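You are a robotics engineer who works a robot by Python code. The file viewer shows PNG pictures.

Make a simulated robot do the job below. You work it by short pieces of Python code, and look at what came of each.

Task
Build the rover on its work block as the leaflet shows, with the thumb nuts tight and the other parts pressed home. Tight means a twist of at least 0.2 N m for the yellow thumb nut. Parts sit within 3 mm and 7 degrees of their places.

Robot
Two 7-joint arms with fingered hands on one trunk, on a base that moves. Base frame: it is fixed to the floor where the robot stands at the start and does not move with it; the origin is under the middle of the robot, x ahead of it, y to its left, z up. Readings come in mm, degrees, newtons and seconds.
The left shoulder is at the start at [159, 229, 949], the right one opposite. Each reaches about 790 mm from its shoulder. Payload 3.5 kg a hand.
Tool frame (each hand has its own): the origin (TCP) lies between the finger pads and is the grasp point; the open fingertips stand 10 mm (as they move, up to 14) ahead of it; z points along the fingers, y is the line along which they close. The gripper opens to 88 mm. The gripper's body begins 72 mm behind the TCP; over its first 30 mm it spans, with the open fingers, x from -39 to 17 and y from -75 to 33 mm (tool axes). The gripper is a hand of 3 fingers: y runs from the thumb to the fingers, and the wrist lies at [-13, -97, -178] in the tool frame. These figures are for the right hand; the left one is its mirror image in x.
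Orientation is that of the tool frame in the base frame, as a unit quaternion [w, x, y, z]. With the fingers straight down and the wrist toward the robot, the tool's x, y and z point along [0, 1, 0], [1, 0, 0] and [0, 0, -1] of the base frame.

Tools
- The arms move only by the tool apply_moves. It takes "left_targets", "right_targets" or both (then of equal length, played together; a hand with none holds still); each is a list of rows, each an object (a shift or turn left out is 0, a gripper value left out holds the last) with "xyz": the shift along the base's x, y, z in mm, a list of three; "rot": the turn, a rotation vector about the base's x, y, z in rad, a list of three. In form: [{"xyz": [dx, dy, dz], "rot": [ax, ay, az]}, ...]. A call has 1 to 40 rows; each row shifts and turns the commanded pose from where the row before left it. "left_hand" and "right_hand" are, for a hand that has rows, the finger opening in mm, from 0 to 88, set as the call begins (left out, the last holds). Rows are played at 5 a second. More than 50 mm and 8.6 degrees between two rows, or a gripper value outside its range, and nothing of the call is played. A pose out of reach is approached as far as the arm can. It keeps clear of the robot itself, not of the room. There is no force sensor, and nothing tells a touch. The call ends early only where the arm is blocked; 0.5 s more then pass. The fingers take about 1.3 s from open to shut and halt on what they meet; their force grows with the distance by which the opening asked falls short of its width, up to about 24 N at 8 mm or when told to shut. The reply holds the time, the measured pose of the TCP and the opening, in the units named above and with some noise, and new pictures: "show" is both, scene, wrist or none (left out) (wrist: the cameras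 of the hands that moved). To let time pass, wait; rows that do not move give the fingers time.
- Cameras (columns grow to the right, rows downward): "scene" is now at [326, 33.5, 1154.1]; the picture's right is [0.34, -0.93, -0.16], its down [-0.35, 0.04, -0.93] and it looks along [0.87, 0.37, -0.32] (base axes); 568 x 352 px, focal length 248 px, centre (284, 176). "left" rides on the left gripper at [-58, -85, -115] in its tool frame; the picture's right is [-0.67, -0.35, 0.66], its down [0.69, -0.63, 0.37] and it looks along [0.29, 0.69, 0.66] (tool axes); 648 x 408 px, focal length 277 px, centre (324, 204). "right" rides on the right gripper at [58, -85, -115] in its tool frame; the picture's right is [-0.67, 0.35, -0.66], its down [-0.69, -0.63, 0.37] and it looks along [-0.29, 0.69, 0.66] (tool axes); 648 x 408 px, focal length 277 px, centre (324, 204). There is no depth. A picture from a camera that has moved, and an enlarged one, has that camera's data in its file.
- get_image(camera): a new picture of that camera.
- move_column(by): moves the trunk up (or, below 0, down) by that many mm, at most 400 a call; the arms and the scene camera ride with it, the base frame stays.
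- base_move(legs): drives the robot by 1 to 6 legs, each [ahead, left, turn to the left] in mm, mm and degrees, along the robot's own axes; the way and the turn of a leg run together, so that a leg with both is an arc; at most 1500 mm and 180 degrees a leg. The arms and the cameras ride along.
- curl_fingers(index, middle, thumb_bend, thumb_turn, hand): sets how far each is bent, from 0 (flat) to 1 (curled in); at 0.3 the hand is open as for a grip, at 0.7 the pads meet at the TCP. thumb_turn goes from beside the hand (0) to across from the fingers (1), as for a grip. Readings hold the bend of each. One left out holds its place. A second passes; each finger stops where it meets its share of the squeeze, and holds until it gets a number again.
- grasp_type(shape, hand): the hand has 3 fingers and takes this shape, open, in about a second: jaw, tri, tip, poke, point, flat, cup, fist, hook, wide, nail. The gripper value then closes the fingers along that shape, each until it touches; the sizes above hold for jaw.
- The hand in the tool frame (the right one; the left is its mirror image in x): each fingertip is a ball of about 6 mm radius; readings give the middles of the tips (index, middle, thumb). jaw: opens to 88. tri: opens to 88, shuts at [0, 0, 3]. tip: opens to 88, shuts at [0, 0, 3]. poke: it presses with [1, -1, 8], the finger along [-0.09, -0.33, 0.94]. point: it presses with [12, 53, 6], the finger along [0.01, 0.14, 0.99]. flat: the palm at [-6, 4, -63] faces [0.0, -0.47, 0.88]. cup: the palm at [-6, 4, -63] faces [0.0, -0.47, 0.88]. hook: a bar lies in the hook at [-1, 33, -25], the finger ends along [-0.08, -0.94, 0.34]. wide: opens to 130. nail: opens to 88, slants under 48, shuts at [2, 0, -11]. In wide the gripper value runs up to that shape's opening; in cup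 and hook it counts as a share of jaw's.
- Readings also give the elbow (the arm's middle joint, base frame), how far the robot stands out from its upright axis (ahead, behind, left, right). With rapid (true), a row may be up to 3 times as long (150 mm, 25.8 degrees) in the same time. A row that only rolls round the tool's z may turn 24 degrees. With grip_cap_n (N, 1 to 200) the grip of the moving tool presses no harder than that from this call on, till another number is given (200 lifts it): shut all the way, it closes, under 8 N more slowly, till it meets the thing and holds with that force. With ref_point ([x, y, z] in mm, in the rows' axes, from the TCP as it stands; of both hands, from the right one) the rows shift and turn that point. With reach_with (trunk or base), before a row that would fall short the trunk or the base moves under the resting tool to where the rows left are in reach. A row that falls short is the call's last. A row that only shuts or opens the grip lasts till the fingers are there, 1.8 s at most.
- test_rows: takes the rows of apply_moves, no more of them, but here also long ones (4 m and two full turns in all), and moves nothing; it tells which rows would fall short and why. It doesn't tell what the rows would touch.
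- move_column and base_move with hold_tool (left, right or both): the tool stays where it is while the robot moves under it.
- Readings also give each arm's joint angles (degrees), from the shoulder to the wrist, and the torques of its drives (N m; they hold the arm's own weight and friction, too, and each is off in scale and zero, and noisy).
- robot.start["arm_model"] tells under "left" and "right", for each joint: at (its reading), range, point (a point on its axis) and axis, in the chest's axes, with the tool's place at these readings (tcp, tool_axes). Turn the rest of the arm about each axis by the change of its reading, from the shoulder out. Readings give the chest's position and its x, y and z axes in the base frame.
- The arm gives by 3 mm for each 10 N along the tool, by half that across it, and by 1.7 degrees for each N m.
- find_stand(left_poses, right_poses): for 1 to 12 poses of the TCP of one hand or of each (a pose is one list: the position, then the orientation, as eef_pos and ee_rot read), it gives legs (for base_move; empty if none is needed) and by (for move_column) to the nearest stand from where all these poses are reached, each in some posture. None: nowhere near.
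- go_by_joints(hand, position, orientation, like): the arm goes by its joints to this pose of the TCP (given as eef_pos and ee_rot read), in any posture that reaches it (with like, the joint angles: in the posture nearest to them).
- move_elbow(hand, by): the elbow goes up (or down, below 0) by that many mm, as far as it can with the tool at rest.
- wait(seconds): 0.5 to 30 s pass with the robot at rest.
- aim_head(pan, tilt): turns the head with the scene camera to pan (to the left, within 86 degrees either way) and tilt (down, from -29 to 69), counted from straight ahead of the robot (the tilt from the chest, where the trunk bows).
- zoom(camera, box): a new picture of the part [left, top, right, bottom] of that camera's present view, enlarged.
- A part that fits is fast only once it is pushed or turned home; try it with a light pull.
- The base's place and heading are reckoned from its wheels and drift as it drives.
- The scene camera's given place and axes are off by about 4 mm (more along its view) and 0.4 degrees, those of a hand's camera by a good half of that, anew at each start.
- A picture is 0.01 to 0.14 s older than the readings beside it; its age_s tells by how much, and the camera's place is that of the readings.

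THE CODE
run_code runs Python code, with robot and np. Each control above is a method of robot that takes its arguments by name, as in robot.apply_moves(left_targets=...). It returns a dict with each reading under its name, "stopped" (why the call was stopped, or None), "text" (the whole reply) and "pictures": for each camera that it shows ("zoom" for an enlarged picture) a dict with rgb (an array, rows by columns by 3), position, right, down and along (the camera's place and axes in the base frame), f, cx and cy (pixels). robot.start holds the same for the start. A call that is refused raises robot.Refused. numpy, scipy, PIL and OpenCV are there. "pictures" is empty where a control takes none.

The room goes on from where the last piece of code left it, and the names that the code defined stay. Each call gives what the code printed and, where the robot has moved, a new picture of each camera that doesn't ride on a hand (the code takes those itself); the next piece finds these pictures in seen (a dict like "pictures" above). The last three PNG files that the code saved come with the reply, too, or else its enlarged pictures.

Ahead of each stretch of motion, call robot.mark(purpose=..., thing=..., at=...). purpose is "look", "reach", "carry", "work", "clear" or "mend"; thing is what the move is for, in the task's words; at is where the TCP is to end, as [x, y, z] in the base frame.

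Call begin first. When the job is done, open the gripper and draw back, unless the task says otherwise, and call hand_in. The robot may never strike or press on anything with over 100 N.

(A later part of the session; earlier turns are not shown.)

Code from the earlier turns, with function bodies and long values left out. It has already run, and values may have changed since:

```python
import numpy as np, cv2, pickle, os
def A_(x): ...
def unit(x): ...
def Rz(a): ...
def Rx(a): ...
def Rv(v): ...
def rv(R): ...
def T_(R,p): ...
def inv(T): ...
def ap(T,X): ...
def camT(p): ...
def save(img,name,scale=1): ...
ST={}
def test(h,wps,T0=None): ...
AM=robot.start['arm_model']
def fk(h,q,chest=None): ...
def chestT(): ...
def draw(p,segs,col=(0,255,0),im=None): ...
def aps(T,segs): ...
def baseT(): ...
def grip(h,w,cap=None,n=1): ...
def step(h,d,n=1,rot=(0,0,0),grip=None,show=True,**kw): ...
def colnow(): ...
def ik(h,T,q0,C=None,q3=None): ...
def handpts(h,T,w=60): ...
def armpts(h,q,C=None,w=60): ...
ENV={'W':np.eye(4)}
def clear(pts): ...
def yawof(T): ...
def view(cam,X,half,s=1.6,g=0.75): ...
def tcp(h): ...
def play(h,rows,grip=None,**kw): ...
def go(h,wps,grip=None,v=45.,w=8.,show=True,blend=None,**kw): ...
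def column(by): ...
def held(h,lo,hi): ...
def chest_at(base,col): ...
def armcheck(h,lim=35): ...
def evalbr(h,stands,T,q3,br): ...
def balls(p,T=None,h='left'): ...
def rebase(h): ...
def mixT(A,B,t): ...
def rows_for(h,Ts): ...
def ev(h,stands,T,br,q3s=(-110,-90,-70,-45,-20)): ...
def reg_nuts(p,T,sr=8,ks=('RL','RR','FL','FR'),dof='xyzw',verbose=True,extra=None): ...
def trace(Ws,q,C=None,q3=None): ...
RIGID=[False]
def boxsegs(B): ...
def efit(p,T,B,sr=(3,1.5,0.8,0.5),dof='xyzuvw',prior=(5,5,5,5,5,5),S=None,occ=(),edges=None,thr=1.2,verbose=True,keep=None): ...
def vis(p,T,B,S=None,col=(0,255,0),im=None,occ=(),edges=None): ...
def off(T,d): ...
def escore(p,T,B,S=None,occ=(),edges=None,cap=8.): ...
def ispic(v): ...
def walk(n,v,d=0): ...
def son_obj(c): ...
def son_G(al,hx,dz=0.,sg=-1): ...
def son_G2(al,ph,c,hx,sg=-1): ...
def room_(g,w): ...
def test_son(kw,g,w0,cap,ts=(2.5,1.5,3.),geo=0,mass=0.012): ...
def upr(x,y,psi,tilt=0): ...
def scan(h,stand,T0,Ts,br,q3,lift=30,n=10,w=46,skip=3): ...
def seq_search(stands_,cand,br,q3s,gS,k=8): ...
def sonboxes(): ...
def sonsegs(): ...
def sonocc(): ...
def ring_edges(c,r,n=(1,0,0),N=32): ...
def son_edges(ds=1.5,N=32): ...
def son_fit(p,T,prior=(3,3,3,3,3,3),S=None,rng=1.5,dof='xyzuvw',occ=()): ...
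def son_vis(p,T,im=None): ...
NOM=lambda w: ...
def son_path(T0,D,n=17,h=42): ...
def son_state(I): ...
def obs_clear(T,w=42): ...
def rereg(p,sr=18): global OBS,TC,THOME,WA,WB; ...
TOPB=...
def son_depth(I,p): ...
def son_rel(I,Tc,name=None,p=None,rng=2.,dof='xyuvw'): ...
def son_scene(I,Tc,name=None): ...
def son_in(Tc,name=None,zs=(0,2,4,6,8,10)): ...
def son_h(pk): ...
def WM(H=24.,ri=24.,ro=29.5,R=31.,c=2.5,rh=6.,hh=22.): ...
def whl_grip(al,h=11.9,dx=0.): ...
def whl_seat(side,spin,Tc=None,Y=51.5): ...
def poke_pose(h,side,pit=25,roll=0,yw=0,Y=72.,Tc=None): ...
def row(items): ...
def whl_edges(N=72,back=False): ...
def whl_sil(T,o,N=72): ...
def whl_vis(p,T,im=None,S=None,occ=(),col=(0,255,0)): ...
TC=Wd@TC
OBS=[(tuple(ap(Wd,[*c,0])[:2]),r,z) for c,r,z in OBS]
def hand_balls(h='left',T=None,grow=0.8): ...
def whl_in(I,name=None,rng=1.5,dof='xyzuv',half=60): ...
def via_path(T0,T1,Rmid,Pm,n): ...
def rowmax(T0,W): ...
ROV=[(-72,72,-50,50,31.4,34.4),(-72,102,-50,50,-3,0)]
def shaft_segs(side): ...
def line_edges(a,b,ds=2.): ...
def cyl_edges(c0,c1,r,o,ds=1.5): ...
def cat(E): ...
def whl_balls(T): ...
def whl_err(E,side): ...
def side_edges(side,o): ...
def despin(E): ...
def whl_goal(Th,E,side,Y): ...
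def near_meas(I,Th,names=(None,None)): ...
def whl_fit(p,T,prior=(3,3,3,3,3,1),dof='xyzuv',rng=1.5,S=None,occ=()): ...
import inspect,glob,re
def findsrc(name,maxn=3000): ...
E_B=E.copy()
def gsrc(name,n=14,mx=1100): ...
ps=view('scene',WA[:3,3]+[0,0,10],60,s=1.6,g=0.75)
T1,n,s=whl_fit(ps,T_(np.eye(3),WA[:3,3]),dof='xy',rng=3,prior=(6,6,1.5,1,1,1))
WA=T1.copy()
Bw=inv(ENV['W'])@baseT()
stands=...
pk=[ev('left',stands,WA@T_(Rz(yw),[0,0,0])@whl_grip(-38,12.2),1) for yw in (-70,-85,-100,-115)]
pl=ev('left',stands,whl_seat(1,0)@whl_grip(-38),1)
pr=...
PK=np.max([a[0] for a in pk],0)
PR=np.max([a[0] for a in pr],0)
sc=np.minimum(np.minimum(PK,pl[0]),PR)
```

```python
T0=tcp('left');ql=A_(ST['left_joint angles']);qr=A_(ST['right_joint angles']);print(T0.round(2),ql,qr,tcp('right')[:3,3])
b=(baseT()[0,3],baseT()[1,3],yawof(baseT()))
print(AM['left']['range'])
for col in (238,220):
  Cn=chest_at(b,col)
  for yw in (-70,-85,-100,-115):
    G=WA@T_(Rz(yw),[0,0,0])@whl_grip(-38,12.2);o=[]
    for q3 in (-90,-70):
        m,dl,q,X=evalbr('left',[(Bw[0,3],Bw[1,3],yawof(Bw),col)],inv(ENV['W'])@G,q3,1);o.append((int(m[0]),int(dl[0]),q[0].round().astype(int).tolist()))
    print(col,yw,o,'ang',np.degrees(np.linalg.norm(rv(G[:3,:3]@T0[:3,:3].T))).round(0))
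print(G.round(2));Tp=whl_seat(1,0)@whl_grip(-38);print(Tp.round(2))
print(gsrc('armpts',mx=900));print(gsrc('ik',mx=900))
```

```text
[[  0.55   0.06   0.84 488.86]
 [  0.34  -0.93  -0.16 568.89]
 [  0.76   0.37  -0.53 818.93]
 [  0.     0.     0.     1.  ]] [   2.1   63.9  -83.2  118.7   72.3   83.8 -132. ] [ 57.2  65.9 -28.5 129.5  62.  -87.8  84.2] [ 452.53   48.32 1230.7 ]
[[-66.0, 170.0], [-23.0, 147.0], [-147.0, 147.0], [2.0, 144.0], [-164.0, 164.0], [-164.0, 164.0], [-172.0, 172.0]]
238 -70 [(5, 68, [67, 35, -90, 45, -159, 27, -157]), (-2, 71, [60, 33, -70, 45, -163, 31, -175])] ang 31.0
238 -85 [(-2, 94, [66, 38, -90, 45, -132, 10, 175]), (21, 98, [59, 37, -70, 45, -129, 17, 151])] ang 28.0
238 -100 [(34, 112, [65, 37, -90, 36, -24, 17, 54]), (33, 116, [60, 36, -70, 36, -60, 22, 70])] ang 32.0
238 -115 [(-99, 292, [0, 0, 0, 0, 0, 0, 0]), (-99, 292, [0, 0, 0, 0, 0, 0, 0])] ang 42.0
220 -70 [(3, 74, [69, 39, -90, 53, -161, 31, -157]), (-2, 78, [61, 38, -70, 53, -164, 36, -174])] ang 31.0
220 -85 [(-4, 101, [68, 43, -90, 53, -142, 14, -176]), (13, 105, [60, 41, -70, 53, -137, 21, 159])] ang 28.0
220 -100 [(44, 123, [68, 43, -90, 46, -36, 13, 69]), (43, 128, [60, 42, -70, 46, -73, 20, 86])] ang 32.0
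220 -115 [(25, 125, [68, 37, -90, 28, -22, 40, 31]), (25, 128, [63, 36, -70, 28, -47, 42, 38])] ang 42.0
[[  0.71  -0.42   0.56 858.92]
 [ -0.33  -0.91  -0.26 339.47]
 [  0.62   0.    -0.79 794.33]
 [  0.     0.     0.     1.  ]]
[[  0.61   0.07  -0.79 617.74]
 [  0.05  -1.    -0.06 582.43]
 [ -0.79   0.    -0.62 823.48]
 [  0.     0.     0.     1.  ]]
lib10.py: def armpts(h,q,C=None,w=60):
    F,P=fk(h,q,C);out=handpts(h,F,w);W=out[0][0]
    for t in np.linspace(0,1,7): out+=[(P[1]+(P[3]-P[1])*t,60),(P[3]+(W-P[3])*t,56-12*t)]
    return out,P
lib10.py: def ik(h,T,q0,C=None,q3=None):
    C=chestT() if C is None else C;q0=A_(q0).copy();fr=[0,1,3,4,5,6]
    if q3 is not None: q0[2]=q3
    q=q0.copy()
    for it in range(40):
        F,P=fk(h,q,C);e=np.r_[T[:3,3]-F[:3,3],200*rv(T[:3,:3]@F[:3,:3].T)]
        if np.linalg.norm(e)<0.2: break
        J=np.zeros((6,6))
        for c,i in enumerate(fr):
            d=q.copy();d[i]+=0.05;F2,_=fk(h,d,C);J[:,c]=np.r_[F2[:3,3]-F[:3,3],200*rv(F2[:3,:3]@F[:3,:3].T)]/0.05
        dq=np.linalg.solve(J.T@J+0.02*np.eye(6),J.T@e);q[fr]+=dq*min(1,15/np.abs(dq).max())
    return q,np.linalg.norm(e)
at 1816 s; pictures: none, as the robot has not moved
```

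```python
def rov_clear(h,T,w=74,Tc=None,whl=(-1,)):
    """least gap between the hand's balls and the rover's boxes"""
    Tc=TC if Tc is None else Tc;pts=handpts(h,T,w);P=ap(inv(Tc),A_([p for p,r in pts]));R=A_([r for p,r in pts])
    B=[(-72,72,-50,50,-3,55),(-72,110,-50,50,-3,15),(50,85,-25,25,30,70)]+[(-59.2,0.8,min(s*51,s*74),max(s*51,s*74),-19,41) for s in whl];d=[]
    for b in B:
        lo=A_(b[0::2]);hi=A_(b[1::2]);d.append((np.linalg.norm(np.maximum(np.maximum(lo-P,P-hi),0),axis=1)-R).min())
    return min(d)
YW=-106
gW=whl_grip(-38,12.2,-1.);G=WA@T_(Rz(YW),[0,0,0])@gW;Gp=G@T_(np.eye(3),[0,0,-42])
Ta=off(T0,TC[:3,:3]@A_([0,-26,3]))
Tb=T_(G[:3,:3],[790,385,935])
Pm=[[462,590,890],[545,560,955],[680,470,958]]
W=[mixT(T0,Ta,0.3),Ta]+via_path(Ta,Tb,[],Pm,15)
print(rowmax(T0,W));q=trace(W,ql,chestT(),-88);print(q[::2].round(0).astype(int).tolist());print(np.abs(np.diff(q,axis=0)).max(0).round(0))
print([int(rov_clear('left',T)) for T in W]);print(A_([clear(armpts('left',q_,None,74)[0]) for q_ in q]).min(0).round(0))
test('left',W)
Cn=chest_at(b,224);Tb2=off(Tb,[0,0,-46]);q1,e=ik('left',Tb2,q[-1],Cn,-90);print(q1.round(0),e)
W2=[mixT(Tb2,Gp,s) for s in (0.33,0.66,1)]+[G];q2=trace(W2,q1,Cn,-90);print(q2.round(0).astype(int).tolist(),A_([clear(armpts('left',q_,Cn,74)[0]) for q_ in q2]).min(0).round(0))
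qr2,e=ik('right',off(tcp('right'),[0,0,-46]),qr,Cn,None);print(qr2.round(0),e,A_(clear(armpts('right',qr2,Cn)[0])).round(0))
```

```text
(np.float64(50.6), np.float64(2.7))
[[6, 64, -88, 119, 72, 88, -134], [3, 64, -88, 123, 71, 88, -138], [2, 73, -88, 133, 74, 83, -139], [7, 86, -88, 144, 84, 76, -138], [24, 97, -88, 149, 106, 62, -132], [46, 96, -88, 140, 136, 42, -131], [59, 86, -88, 121, 166, 25, -143], [66, 73, -88, 99, 215, 13, -183], [68, 66, -88, 85, 262, 13, -231]]
[12.  7.  0. 11. 33. 10. 32.]
[0, 10, 11, 16, 26, 35, 37, 52, 70, 80, 83, 97, 108, 109, 117, 127, 133]
[ 63. 243.  30.]
left hand would fall short: row 8, 9, 10 (row 8: joint 4 at its end (1 is at the shoulder); short by 12.0 mm and 1.0 degrees; another posture of the arm reaches the last pose; with reach_with the robot looks for a place from which the rows are in reach)
left fingertips at the last pose, as now bent (base frame): [[775.0, 348.0, 931.0], [786.0, 345.0, 939.0], [802.0, 425.0, 934.0]]
[  72.   69.  -90.   88.  256.   11. -223.] 0.13395077390087098
[[71, 64, -90, 81, 271, 10, -238], [70, 58, -90, 72, 293, 10, -260], [69, 52, -90, 61, 315, 13, -284], [67, 41, -90, 39, 337, 23, -313]] [125. 178.  33.]
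[ 60.  68. -28. 131.  63. -89.  86.] 0.0025899824854986684 [212. 593. 401.]
at 1816 s; pictures: scene
```

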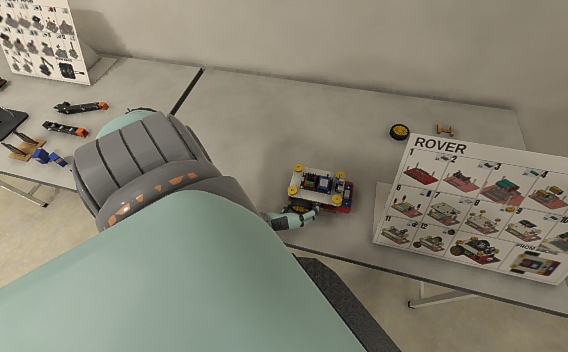

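```python
from scipy.interpolate import CubicSpline
def ik_pos(h,p,q,C):
    q=A_(q).copy();fr=[0,1,3]
    for it in range(30):
        F=fk(h,q,C)[0];e=p-F[:3,3]
        if np.linalg.norm(e)<0.05: break
        J=np.zeros((3,3))
        for c,i in enumerate(fr):
            d=q.copy();d[i]+=0.05;J[:,c]=(fk(h,d,C)[0][:3,3]-F[:3,3])/0.05
        dq=np.linalg.solve(J.T@J+0.01*np.eye(3),J.T@e);q[fr]+=dq*min(1,12/np.abs(dq).max())
    return q,fk(h,q,C)[0]
def wrist_path(h,T0,q0,T1,q1,Pm,n,C,bump=(0,0,0),ease=True):
    """places along a spline, with the wrist joints turning evenly; exact at both ends"""
    P=np.vstack([T0[:3,3],Pm,T1[:3,3]]);u=np.r_[0,np.cumsum(np.linalg.norm(np.diff(P,axis=0),axis=1))];cs=CubicSpline(u/u[-1],P,bc_type='natural')
    w=np.r_[0.5,0.85,np.ones(n-4),0.8,0.4];S=np.cumsum(w)/w.sum();q=A_(q0).copy();out=[];Q=[]
    E0=rv(T0[:3,:3]@fk(h,q0,C)[0][:3,:3].T);E1=rv(T1[:3,:3]@fk(h,q1,C)[0][:3,:3].T)
    for s in S:
        for k in (2,4,5,6): q[k]=q0[k]+(q1[k]-q0[k])*s
        q[4:]+=A_(bump)*np.sin(np.pi*s)
        q,F=ik_pos(h,cs(s),q,C);out.append(T_(Rv(E0*(1-s)+E1*s)@F[:3,:3],cs(s)));Q.append(q.copy())
    return out,A_(Q)
C0=chestT();qa,e=ik('left',Ta,ql,C0,-86)
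qG,e=ik('left',G,[67,41,-90,39,-23,23,47],Cn,-90);qGp,e=ik('left',Gp,qG,Cn,-90);print(qG.round(0),qGp.round(0))
qb2,Tb2=ik_pos('left',A_([800,385,880.]),np.r_[qGp[:4],-15,28,35],Cn);Tb=off(Tb2,[0,0,46]);qb,e=ik('left',Tb,qb2,C0,-90);print(qb2.round(0),qb.round(0),e,np.degrees(np.linalg.norm(rv(Tb[:3,:3]@G[:3,:3].T))))
Pm=[[478,590,885],[570,560,925],[690,470,932]]
W1,Q=wrist_path('left',Ta,qa,Tb,qb,Pm,15,C0);W=[mixT(T0,Ta,0.3),Ta]+W1
print(rowmax(T0,W));print(Q[::2].round(0).astype(int).tolist())
print([int(rov_clear('left',T)) for T in W]);print(A_([clear(armpts('left',q_,None,74)[0]) for q_ in Q]).min(0).round(0))
test('left',W)
W2=[mixT(Tb2,Gp,s) for s in (0.33,0.66,1)]+[G];q2=trace(W2,qb2,Cn,-90);print(q2.round(0).astype(int).tolist(),A_([clear(armpts('left',q_,Cn,74)[0]) for q_ in q2]).min(0).round(0))
```

```text
[ 67.  41. -90.  39. -23.  23.  47.] [ 69.  52. -90.  61. -45.  13.  75.]
[ 69.  66. -90.  73. -15.  28.  35.] [ 67.  62. -90.  69. -16.  30.  35.] 0.0119870151096998 15.1741714228908
(np.float64(38.3), np.float64(8.8))
[[1, 67, -86, 123, 67, 85, -130], [5, 83, -87, 127, 55, 77, -107], [19, 90, -87, 119, 42, 69, -81], [34, 89, -88, 107, 30, 60, -56], [47, 84, -88, 97, 17, 52, -31], [57, 77, -89, 87, 4, 43, -5], [64, 68, -90, 77, -9, 35, 20], [67, 62, -90, 69, -16, 30, 35]]
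[0, 10, 9, 14, 6, 15, 26, 34, 47, 39, 50, 73, 97, 117, 134, 145, 150]
[ 91. 224.  47.]
every row is in reach
left fingertips at the last pose, as now bent (base frame): [[777.0, 352.0, 927.0], [787.0, 347.0, 935.0], [820.0, 420.0, 919.0]]
[[69, 62, -90, 70, -20, 22, 44], [69, 57, -90, 66, -29, 16, 56], [69, 52, -90, 61, -45, 13, 75], [67, 41, -90, 39, -23, 23, 47]] [125. 178.  33.]
at 1816 s; pictures: scene
```

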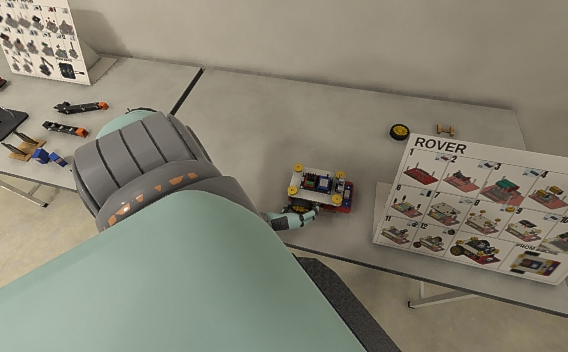

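```python
Ta=off(T0,TC[:3,:3]@A_([0,-28,3]));qa,e=ik('left',Ta,ql,C0,-86)
Pm=[[468,592,892],[562,565,935],[690,470,936]]
W1,Q=wrist_path('left',Ta,qa,Tb,qb,Pm,17,C0);W=[mixT(T0,Ta,0.3),Ta]+W1
print(rowmax(T0,W),Q[:,3].max().round(0));cl=[int(rov_clear('left',T)) for T in W];print(cl)
t=test('left',W)
assert 'every row' in t['text'] and min(cl[1:])>=10 and rowmax(T0,W)[1]<8.5
robot.mark(purpose='reach',thing='second wheel',at=[float(a) for a in G[:3,3]])
r=play('left',rows_for('left',W),grip=74,grip_cap_n=200);print(r['stopped'],r['left_eef_pos'],W[-1][:3,3].round(1),A_(r['left_joint angles']).round(0));rebase('left');armcheck('left',30)
r=column(-46);print(r['left_eef_pos'],A_(r['left_joint angles']).round(0),r['right_eef_pos'])
p=view('left',WA[:3,3]+[0,0,12],70,s=1.6,g=0.7)
T1,n,s=whl_fit(p,WA,dof='xy',rng=3,prior=(6,6,1.5,1,1,1));print(T1[:3,3],n,s);save(draw(p,balls(p),(255,255,0),whl_vis(p,T1)),'a.png')
ps=view('scene',ap(TC,[0,-20,25]),110,s=1.6,g=0.75);save(ps,'b.png')
```

```text
(np.float64(34.9), np.float64(7.9)) 129.0
[0, 11, 12, 18, 23, 17, 28, 38, 44, 54, 49, 52, 67, 87, 106, 122, 136, 146, 150]
every row is in reach
left fingertips at the last pose, as now bent (base frame): [[777.0, 352.0, 926.0], [787.0, 347.0, 935.0], [820.0, 420.0, 919.0]]
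None [798.6, 386.2, 927.6] [800. 385. 926.] [  78.   63. -108.   72.   11.   30.   16.]
 sw 37 clear [136. 229. 164.]
col 224.0 
[798.9, 385.5, 881.8] [ 72.  67. -94.  76.  -8.  26.  31.] [452.0, 47.6, 1186.4]
[863.76 339.18 780.5 ] 177 7.3
at 1821 s; pictures: scene, a.png, b.png
```

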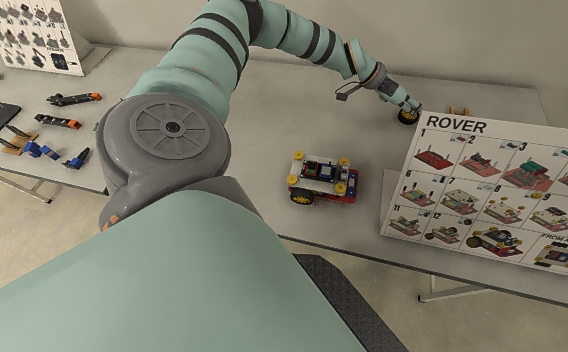

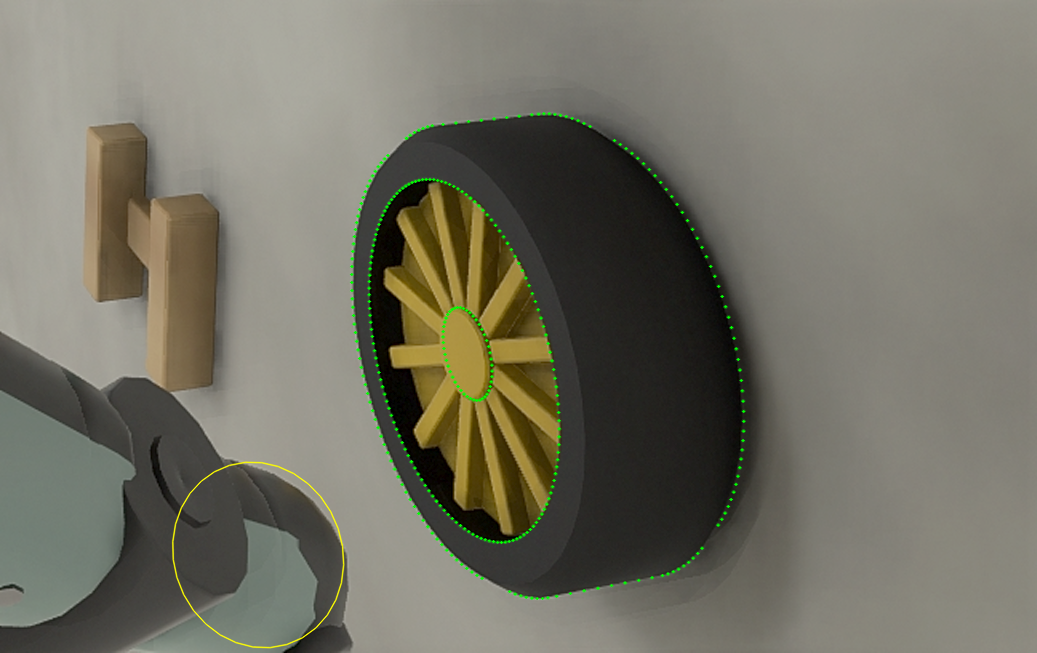

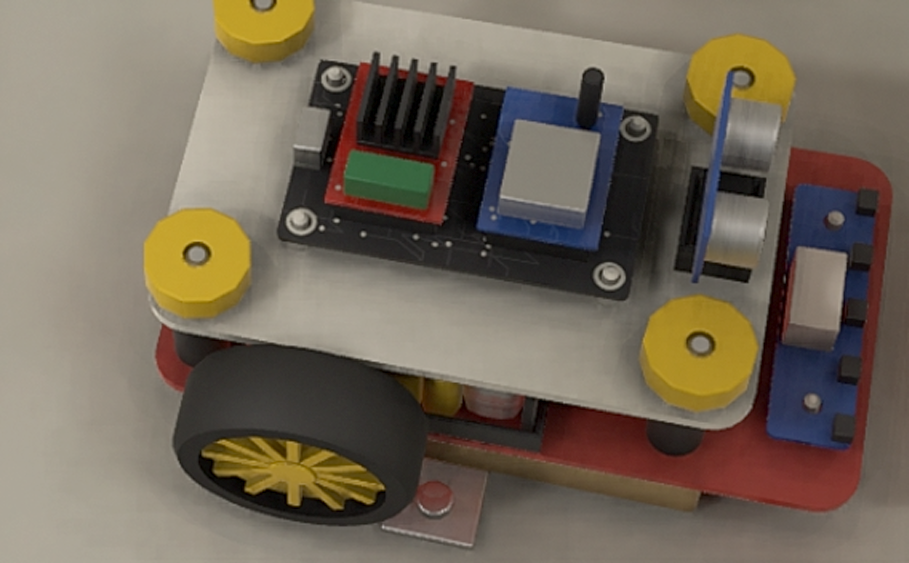

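```python
WA=T1.copy()
def near_scene(E,name=None,dof='xyuv',side=-1):
    ps=view('scene',ap(TC,[-10,side*25,20]),95,s=1.8,g=0.7)
    Tsc,_=reg_nuts(ps,TC,6,verbose=False);Tsc,nk=efit(ps,Tsc,TOPB,sr=(1.5,0.8,0.5),dof='xyw',prior=(2,2,1,1,1,0.5),verbose=False)
    R_=[]
    for dy in (0,3,6):
      for tl in (0,5,10):
        E0=despin(E);E0=T_(Rx(-side*tl)@E0[:3,:3],[-29.2,side*(51+dy),11]);T2,n,s=whl_fit(ps,Tsc@E0,dof='xzuv',prior=(1,1,4,4,4,1),rng=1.0);R_.append((s,n,T2))
    s,n,T2=max(R_,key=lambda a:a[0]);E2=inv(Tsc)@T2;print(' scene',Tsc[:3,3].round(1),round(yawof(Tsc),1),*whl_err(E2,side),n,s)
    if name: save(draw(ps,aps(Tsc,shaft_segs(side)),(0,200,255),whl_vis(ps,T2)),name)
    return Tsc,E2
Tsc,E2=near_scene(E_B,'a.png')
```

```text
scene [554.5 548.3 810.9] -86.1 [ 0.17 51.01 -0.  ] [-1.1  2.6] 175 7.1
at 1821 s; pictures: a.png
```

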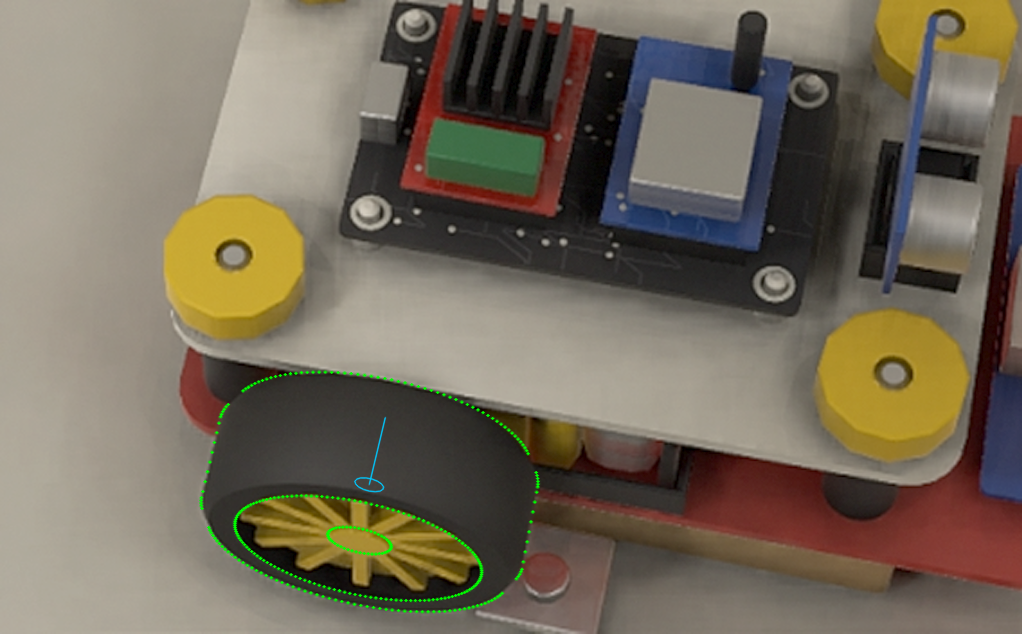

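```python
G=WA@T_(Rz(YW),[0,0,0])@gW;Gp=G@T_(np.eye(3),[0,0,-30]);tcp('left');rebase('left')
test('left',[Gp,G])
go('left',[Gp],v=30);rebase('left');armcheck('left',25)
p=view('left',WA[:3,3]+[0,0,12],62,s=1.6,g=0.7)
T1,n,s=whl_fit(p,WA,dof='xyz',rng=2.5,prior=(5,5,1.5,1,1,1));print(T1[:3,3],n,s);save(draw(p,balls(p),(255,255,0),whl_vis(p,T1)),'a.png')
WA=T_(Rz(YW),T1[:3,3]);G=WA@gW
print('tips at G',ap(inv(WA)@G,A_(ST['left_fingertips'])).round(1).tolist())
```

```text
every row is in reach
left fingertips at the last pose, as now bent (base frame): [[845.0, 299.0, 788.0], [856.0, 296.0, 797.0], [873.0, 381.0, 791.0]]
left at [842.1 345.  817.7] e [-0.7 -1.  -0.8] [ 0.2 -0.1 -0.2] w 73.2 q [  73.   50. -101.   58.   -4.   11.   42.] elb [ 613.  640. 1132.] t 1822.4
 sw 31 clear [130. 200.  58.]
[863.88 337.96 780.9 ] 156 6.9
tips at G [[43.3, -5.7, 8.6], [42.0, 4.4, 17.4], [-44.7, -2.8, 11.2]]
at 1822 s; pictures: scene, a.png
```

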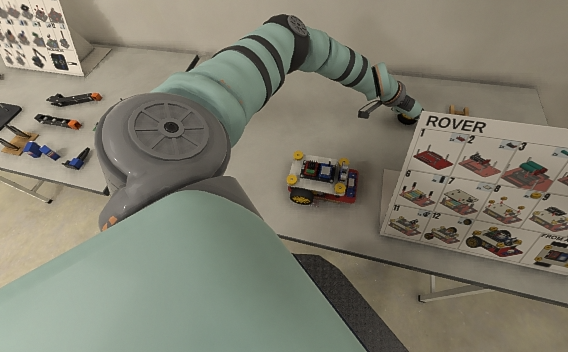

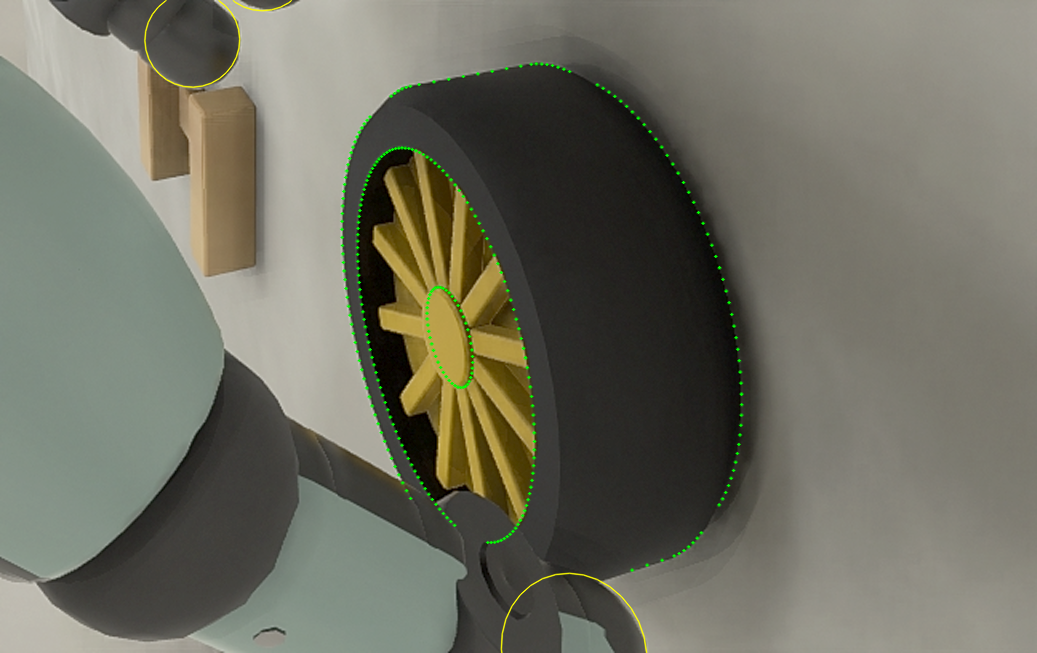

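```python
go('left',[G@T_(np.eye(3),[0,0,-14]),G@T_(np.eye(3),[0,0,-0.8])],v=14);rebase('left');armcheck('left',25)
p=view('left',WA[:3,3]+[0,0,12],60,s=1.6,g=0.7)
T1,n,s=whl_fit(p,WA,dof='xyz',rng=2,prior=(4,4,2,1,1,1));print(T1[:3,3],n,s);save(draw(p,balls(p),(255,255,0),whl_vis(p,T1)),'a.png');WA=T1
print('tips',ap(inv(T1)@tcp('left'),A_(ST['left_fingertips'])).round(1).tolist(),ST['left_fingertips'])
```

```text
left at [859.8 339.1 795.4] e [ 0.5 -0.4 -1.2] [-0.2 -0.1  0.1] w 73.2 q [ 69.  42. -98.  43.  -6.  20.  38.] elb [ 605.  611. 1102.] t 1823.5
 sw 29 clear [128. 181.  36.]
[864.06 338.33 780.36] 137 6.8
tips [[43.0, -6.0, 8.4], [41.7, 4.2, 17.2], [-45.0, -3.0, 11.0]] [[-4.7, 43.3, 2.9], [8.7, 42.0, 2.2], [-0.8, -44.7, 2.7]]
at 1823 s; pictures: scene, a.png
```

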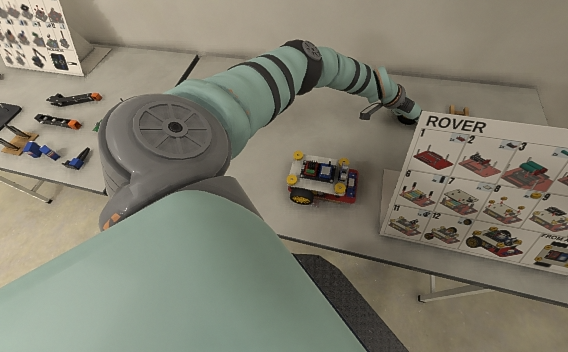

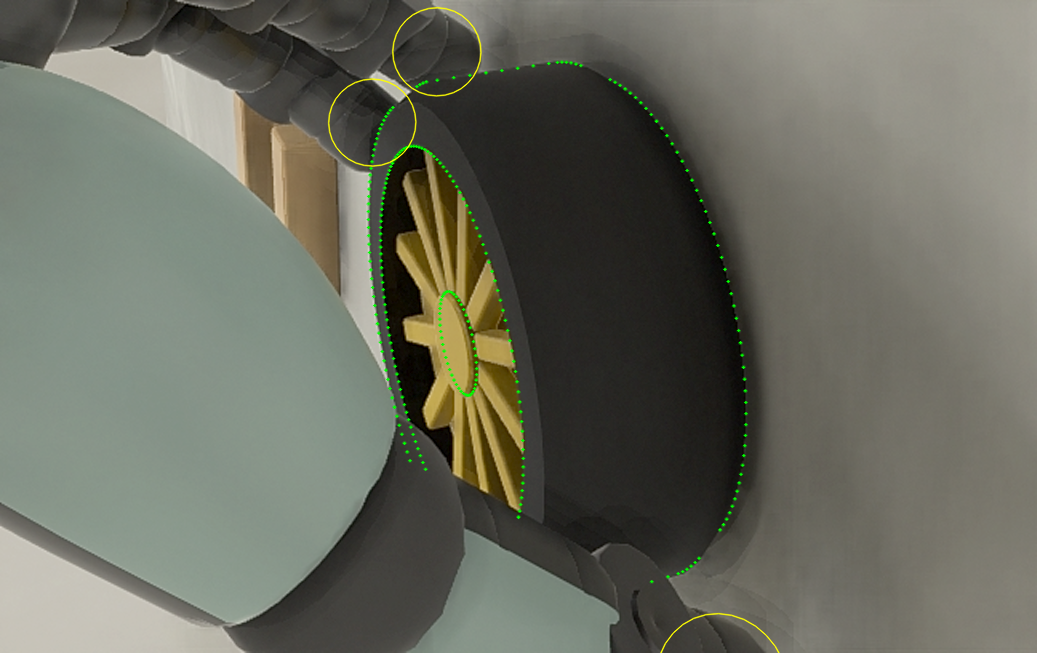

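```python
step('left',WA[:3,:3]@A_([1.0,1.2,0.0]),1,grip=0,show=False,grip_cap_n=6);grip('left',0,6)
RIGID[0]=True
IW,p=whl_in(inv(tcp('left'))@WA,'a.png')
# plan the way to the far shaft
ql=A_(ST['left_joint angles']);T0=tcp('left');C0=chestT();print(ql,colnow())
for sp in (-30,-15,0,15,30):
    Tp=whl_seat(1,sp,Y=76)@inv(IW);q1,e=ik('left',Tp,[38,60,-80,54,-56,93,88],C0,-85);pts=armpts('left',q1,C0,55)[0]
    print(sp,q1.round(0),round(e,1),A_(clear(pts)).round(0),np.degrees(np.linalg.norm(rv(Tp[:3,:3]@T0[:3,:3].T))).round(0),'cam',ap(inv(TC),ap(Tp,[-58,-85,-115])).round(0),ap(inv(TC)@Tp,A_(ST['left_fingertips'])).round(0).tolist())
```

```text
width 53.8 tips [[-4.9, 30.8, 2.8], [8.3, 30.7, 3.7], [0.0, -35.3, 2.2]] pos [861.4, 339.1, 794.1] None
t 1825.2 n 119 6.9 tips [[33.4, -4.1, 9.0], [33.3, 6.9, 16.4], [-32.7, -0.6, 12.2]] axis in tool [ 0.61  0.   -0.79] w 53.8
[ 69.3  41.8 -98.3  41.8  -6.1  20.3  37.7] 224.0
-30 [ 43.  57. -85.  37. -40. 125.  41.] 0.0 [212. 205.  30.] 91.0 cam [-160.  145.   72.] [[-2.0, 85.0, 31.0], [3.0, 92.0, 22.0], [-58.0, 88.0, -5.0]]
-15 [ 46.  65. -85.  50. -38. 105.  64.] 0.1 [212. 205.  45.] 90.0 cam [-140.  145.  104.] [[2.0, 85.0, 24.0], [5.0, 92.0, 13.0], [-61.0, 88.0, 3.0]]
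0 [ 49.  68. -85.  58. -44.  94.  84.] 0.0 [214. 205.  47.] 92.0 cam [-112.  145.  129.] [[4.0, 85.0, 15.0], [4.0, 92.0, 4.0], [-62.0, 88.0, 12.0]]
15 [ 53.  69. -85.  62. -55.  89. 103.] 0.0 [214. 205.  35.] 95.0 cam [-78. 145. 147.] [[4.0, 85.0, 6.0], [1.0, 92.0, -4.0], [-61.0, 88.0, 20.0]]
30 [ 56.  67. -85.  63. -68.  91. 119.] 0.0 [212. 205.  23.] 100.0 cam [-42. 145. 155.] [[2.0, 85.0, -2.0], [-4.0, 92.0, -12.0], [-57.0, 88.0, 28.0]]
at 1825 s; pictures: scene, a.png
```

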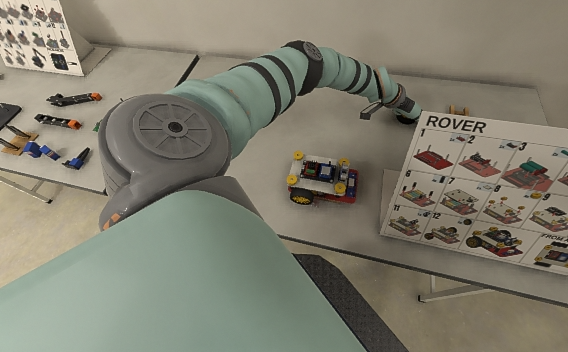

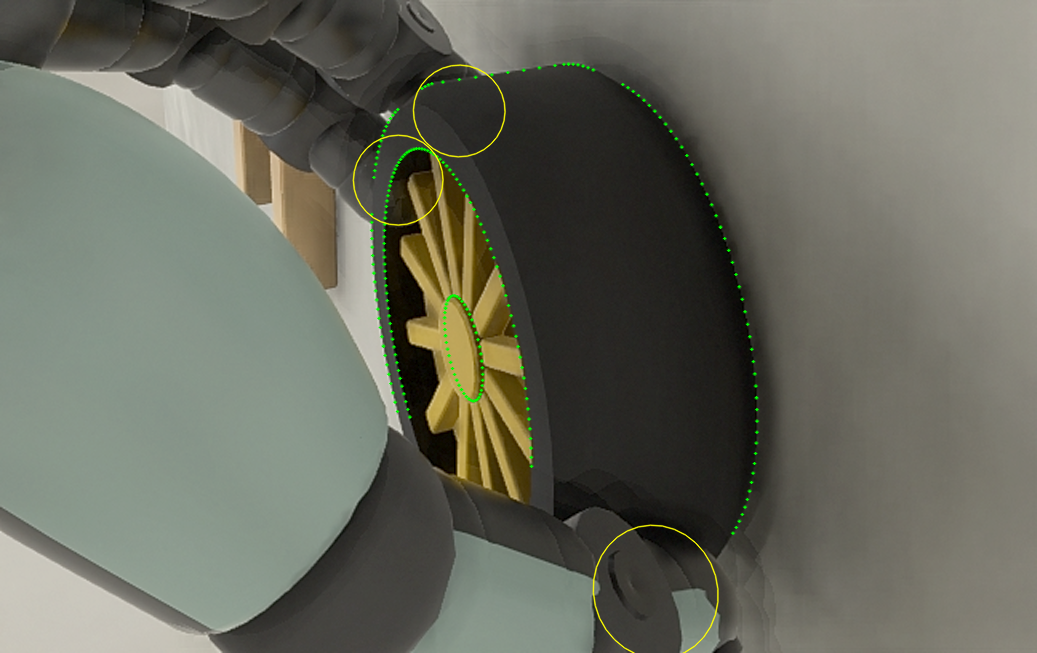

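```python
SPIN=-3
Tp=whl_seat(1,SPIN,Y=86)@inv(IW);q1,e=ik('left',Tp,[49,68,-85,58,-44,94,84],C0,-90)
Ta=off(T0,[0,0,16]);qa,e=ik('left',Ta,ql,C0,-97)
Pm=[[835,385,850],[745,520,858]]
W1,Q=wrist_path('left',Ta,qa,Tp,q1,Pm,17,C0);W=[mixT(T0,Ta,0.35),Ta]+W1
print(rowmax(T0,W));print(Q[::2].round(0).astype(int).tolist())
cl=[int(rov_clear('left',T,55)) for T in W];print(cl,A_([clear(armpts('left',q_,None,55)[0]) for q_ in Q]).min(0).round(0))
def whl_low(T): return min(ap(T,[30*np.cos(a),30*np.sin(a),z])[2] for a in np.linspace(0,6.28,24) for z in (1,21))
print([int(whl_low(T@IW)-780) for T in W]);print([ap(inv(TC),ap(T@IW,[0,0,11])).round(0).tolist() for T in W[-5:]])
t=test('left',W)
assert 'every row' in t['text'] and rowmax(T0,W)[1]<8.5 and min(whl_low(T@IW)-780 for T in W[2:])>8
robot.mark(purpose='carry',thing='second wheel to the left motor shaft',at=[float(a) for a in (whl_seat(1,SPIN,Y=51)@inv(IW))[:3,3]])
r=play('left',rows_for('left',W));print(r['stopped'],r['left_eef_pos'],W[-1][:3,3].round(1),A_(r['left_joint angles']).round(0));rebase('left');held('left',50,62)
IW,p=whl_in(IW,None)
p=view('left',ap(TC,[-25,62,20]),85,s=1.7,g=0.7)
save(draw(p,aps(TC,boxsegs(ROV)+shaft_segs(1)),(0,200,255),whl_vis(p,tcp('left')@IW)),'a.png')
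ps=view('scene',ap(TC,[-20,55,25]),70,s=1.8,g=0.7);save(draw(ps,aps(TC,shaft_segs(1)),(0,200,255),whl_vis(ps,tcp('left')@IW)),'b.png')
```

```text
(np.float64(23.2), np.float64(7.4))
[[71, 45, -97, 46, -15, 23, 46], [72, 54, -96, 53, -18, 32, 50], [71, 60, -95, 58, -21, 43, 54], [70, 65, -94, 60, -25, 53, 58], [67, 69, -93, 61, -28, 63, 62], [64, 70, -92, 60, -32, 73, 66], [59, 70, -91, 57, -35, 83, 70], [55, 68, -91, 54, -39, 93, 75], [51, 66, -90, 52, -41, 99, 77]]
[140, 142, 141, 140, 142, 145, 147, 149, 150, 149, 148, 137, 123, 109, 94, 79, 62, 49, 42] [138. 174.  49.]
[6, 16, 22, 32, 43, 51, 56, 59, 59, 57, 53, 49, 43, 37, 31, 24, 17, 13, 10]
[[10.0, 153.0, 33.0], [-3.0, 136.0, 26.0], [-15.0, 119.0, 19.0], [-25.0, 104.0, 14.0], [-29.0, 97.0, 11.0]]
every row is in reach
left fingertips at the last pose, as now bent (base frame): [[649.0, 551.0, 827.0], [657.0, 551.0, 816.0], [647.0, 617.0, 821.0]]
None [651.2, 581.8, 822.6] [652.9 582.5 822.8] [  66.   64. -122.   55.  -18.   97.   67.]
t 1829.9 n 120 6.4 tips [[33.7, -4.8, 9.3], [33.6, 6.4, 16.4], [-32.8, -0.6, 12.2]] axis in tool [ 0.59  0.   -0.81] w 58.0
at 1830 s; pictures: scene, a.png, b.png
```

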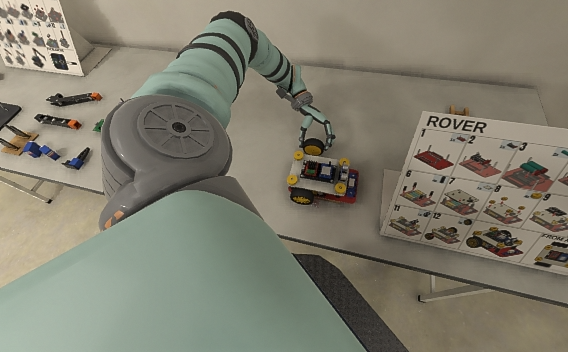

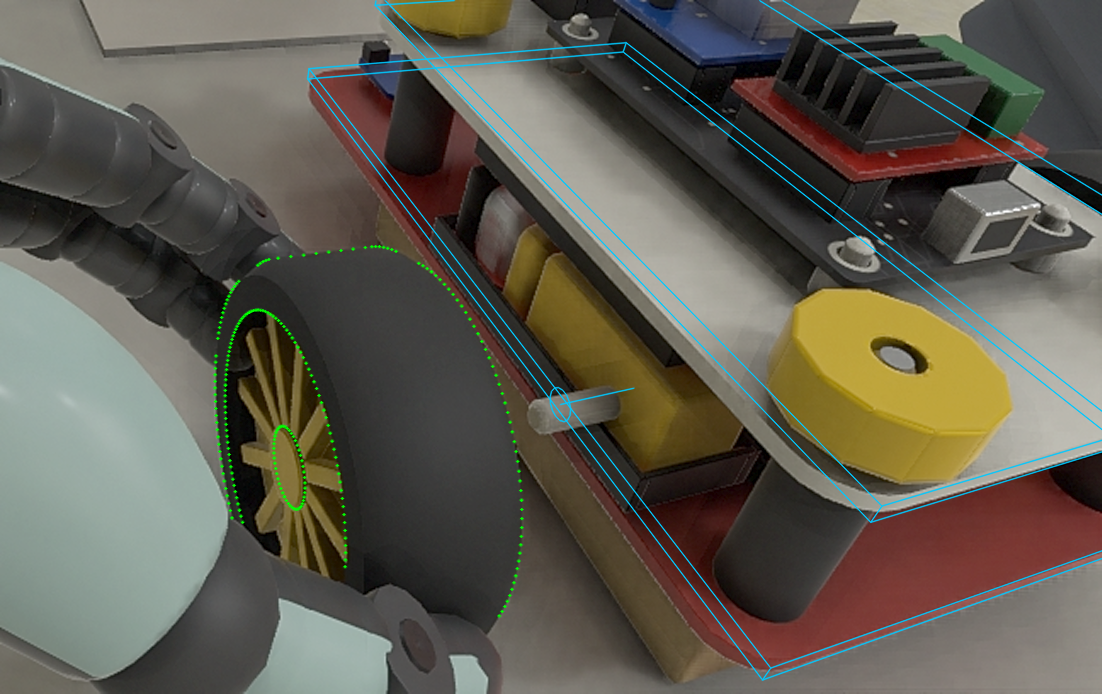

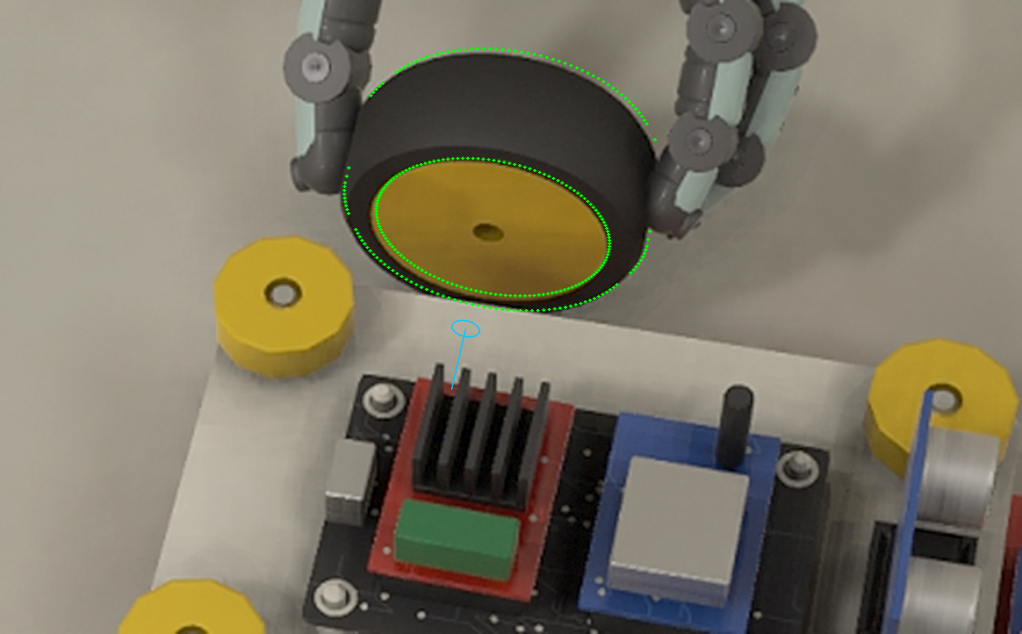

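```python
code14='''
def far_edges(o,shaft=True):
    y=50.;E=[line_edges([-58,y,z],[x1,y,z]) for z,x1 in ((0,88),(-3,88),(34.4,58),(31.4,58))]
    for x in (-58.75,58.75): E+=cyl_edges([x,36.85,2],[x,36.85,14],6.5,o)
    if shaft: E+=cyl_edges([-29.2,50,11],[-29.2,58.5,11],2.7,o,ds=0.7)
    return cat(E)
def hub_edges(T,o):
    P,D=whl_sil(T,o);c=ap(inv(T),o)
    if c[2]<-2:
        k=~(np.abs(np.hypot(P[:,0],P[:,1])-22.9)<0.05);P,D=P[k],D[k];a,b=ring_edges([0,0,0.],3.0,(0,0,1),20);P=np.vstack([P,a]);D=np.vstack([D,b])
    return P,D
def two_rays(o1,p1,o2,p2,w=0.05):
    A=np.zeros((3,3));b=np.zeros(3)
    for o,p in ((o1,p1),(o2,p2)):
        d=unit(p-o);M=np.eye(3)-(1-w)*np.outer(d,d);A+=M;b+=M@p
    return np.linalg.solve(A,b)
def far_meas(I,Th,names=(None,None),shaft=True):
    Th=T_(Rz(yawof(TC)),Th[:3,3]);I,p=whl_in(I,None);p=view('left',ap(Th,[-25,50,25]),95,s=1.7,g=0.7)
    Tw=whl_fit(p,tcp('left')@I,rng=1.5,prior=(2,2,2,1.5,1.5,1))[0];S=np.vstack([hand_balls(grow=0),whl_balls(Tw)]);E_=far_edges(ap(inv(Th),camT(p)[:3,3]),shaft)
    R_=[efit(p,off(Th,[dx,dy,dz]),TOPB,sr=(1.6,1.,0.6),S=S,dof='xyzw',prior=(3,3,3,0.5,1,0.5),edges=E_,verbose=False)[0] for dx,dy,dz in ((0,0,0),(1.5,0,0),(-1.5,0,0),(0,1.5,0),(0,-1.5,0),(0,0,1.5),(0,0,-1.5))];Th=max(R_,key=lambda T:escore(p,T,TOPB,S,edges=E_))
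    E=inv(Th)@Tw;print(' hand',Th[:3,3].round(1),round(yawof(Th),1),*whl_err(E,1))
    ps=view('scene',ap(TC,[-10,30,25]),85,s=1.8,g=0.7)
    Tsc,_=reg_nuts(ps,TC,4,verbose=False);Tsc,nk=efit(ps,Tsc,TOPB,sr=(1.5,0.8,0.5),dof='xyw',prior=(2,2,1,1,1,0.5),verbose=False)
    Sd=A_([np.r_[ap(Tsc,[x,y,33]),4.5] for x in np.arange(-64,10,4.) for y in np.arange(10,47,4.)]+[np.r_[ap(Tsc,[-58.75,36.85,42]),15]])
    Ce=camT(ps)[:3,:3];o=camT(ps)[:3,3];R_=[];S2=np.vstack([hand_balls(grow=2),Sd])
    for a,b in ((0,0),(1,0),(-1,0),(0,1),(0,-1)):
        T0_=off(Tsc@despin(E),(Ce[:,0]*a+Ce[:,1]*b)*1.2);T1=efit(ps,T0_,[],sr=(2.,1.2,0.7,0.5),thr=1.5,S=S2,dof='xz',prior=(3,3,3,1,1,1),edges=hub_edges(T0_,o),verbose=False)[0];R_.append((escore(ps,T1,[],S2,edges=hub_edges(T1,o)),T1))
    s,T2=max(R_,key=lambda a:a[0]);E2=inv(Tsc)@T2;print(' scene',Tsc[:3,3].round(1),round(yawof(Tsc),1),*whl_err(E2,1),round(float(s),1))
    if names[0]: save(vis(p,Th,TOPB,S,(0,200,255),whl_vis(p,Tw),edges=E_),names[0])
    if names[1]: save(vis(ps,Tsc,TOPB,S2[:-len(Sd)],(0,200,255),vis(ps,T2,[],S2,(0,255,0),edges=hub_edges(T2,o))),names[1])
    E3=E.copy();E3[:3,3]=two_rays(ap(inv(Th),camT(p)[:3,3]),E[:3,3],ap(inv(Tsc),o),E2[:3,3]);print(' both',*whl_err(E3,1))
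    return inv(tcp('left'))@Tw,Tw@inv(E3),E3,Th
'''
exec(code14);open('lib26.py','w').write(code14)
IW,Th,E,Thh=far_meas(IW,off(TC,[1.5,1,-1]),('a.png','b.png'))
```

```text
t 1829.9 n 119 6.3 tips [[33.7, -4.8, 9.3], [33.6, 6.4, 16.4], [-32.8, -0.7, 12.2]] axis in tool [ 0.59  0.   -0.81] w 58.0
 hand [559.8 551.3 810.5] -86.1 [ 2.51 80.23 -2.75] [-0.7  1.9]
 scene [554.8 548.4 810.7] -86.1 [ 1.59 80.63 -2.64] [-0.7  1.9] 2.6
 both [ 1.85 80.47 -2.23] [-0.7  1.9]
at 1830 s; pictures: a.png, b.png
```

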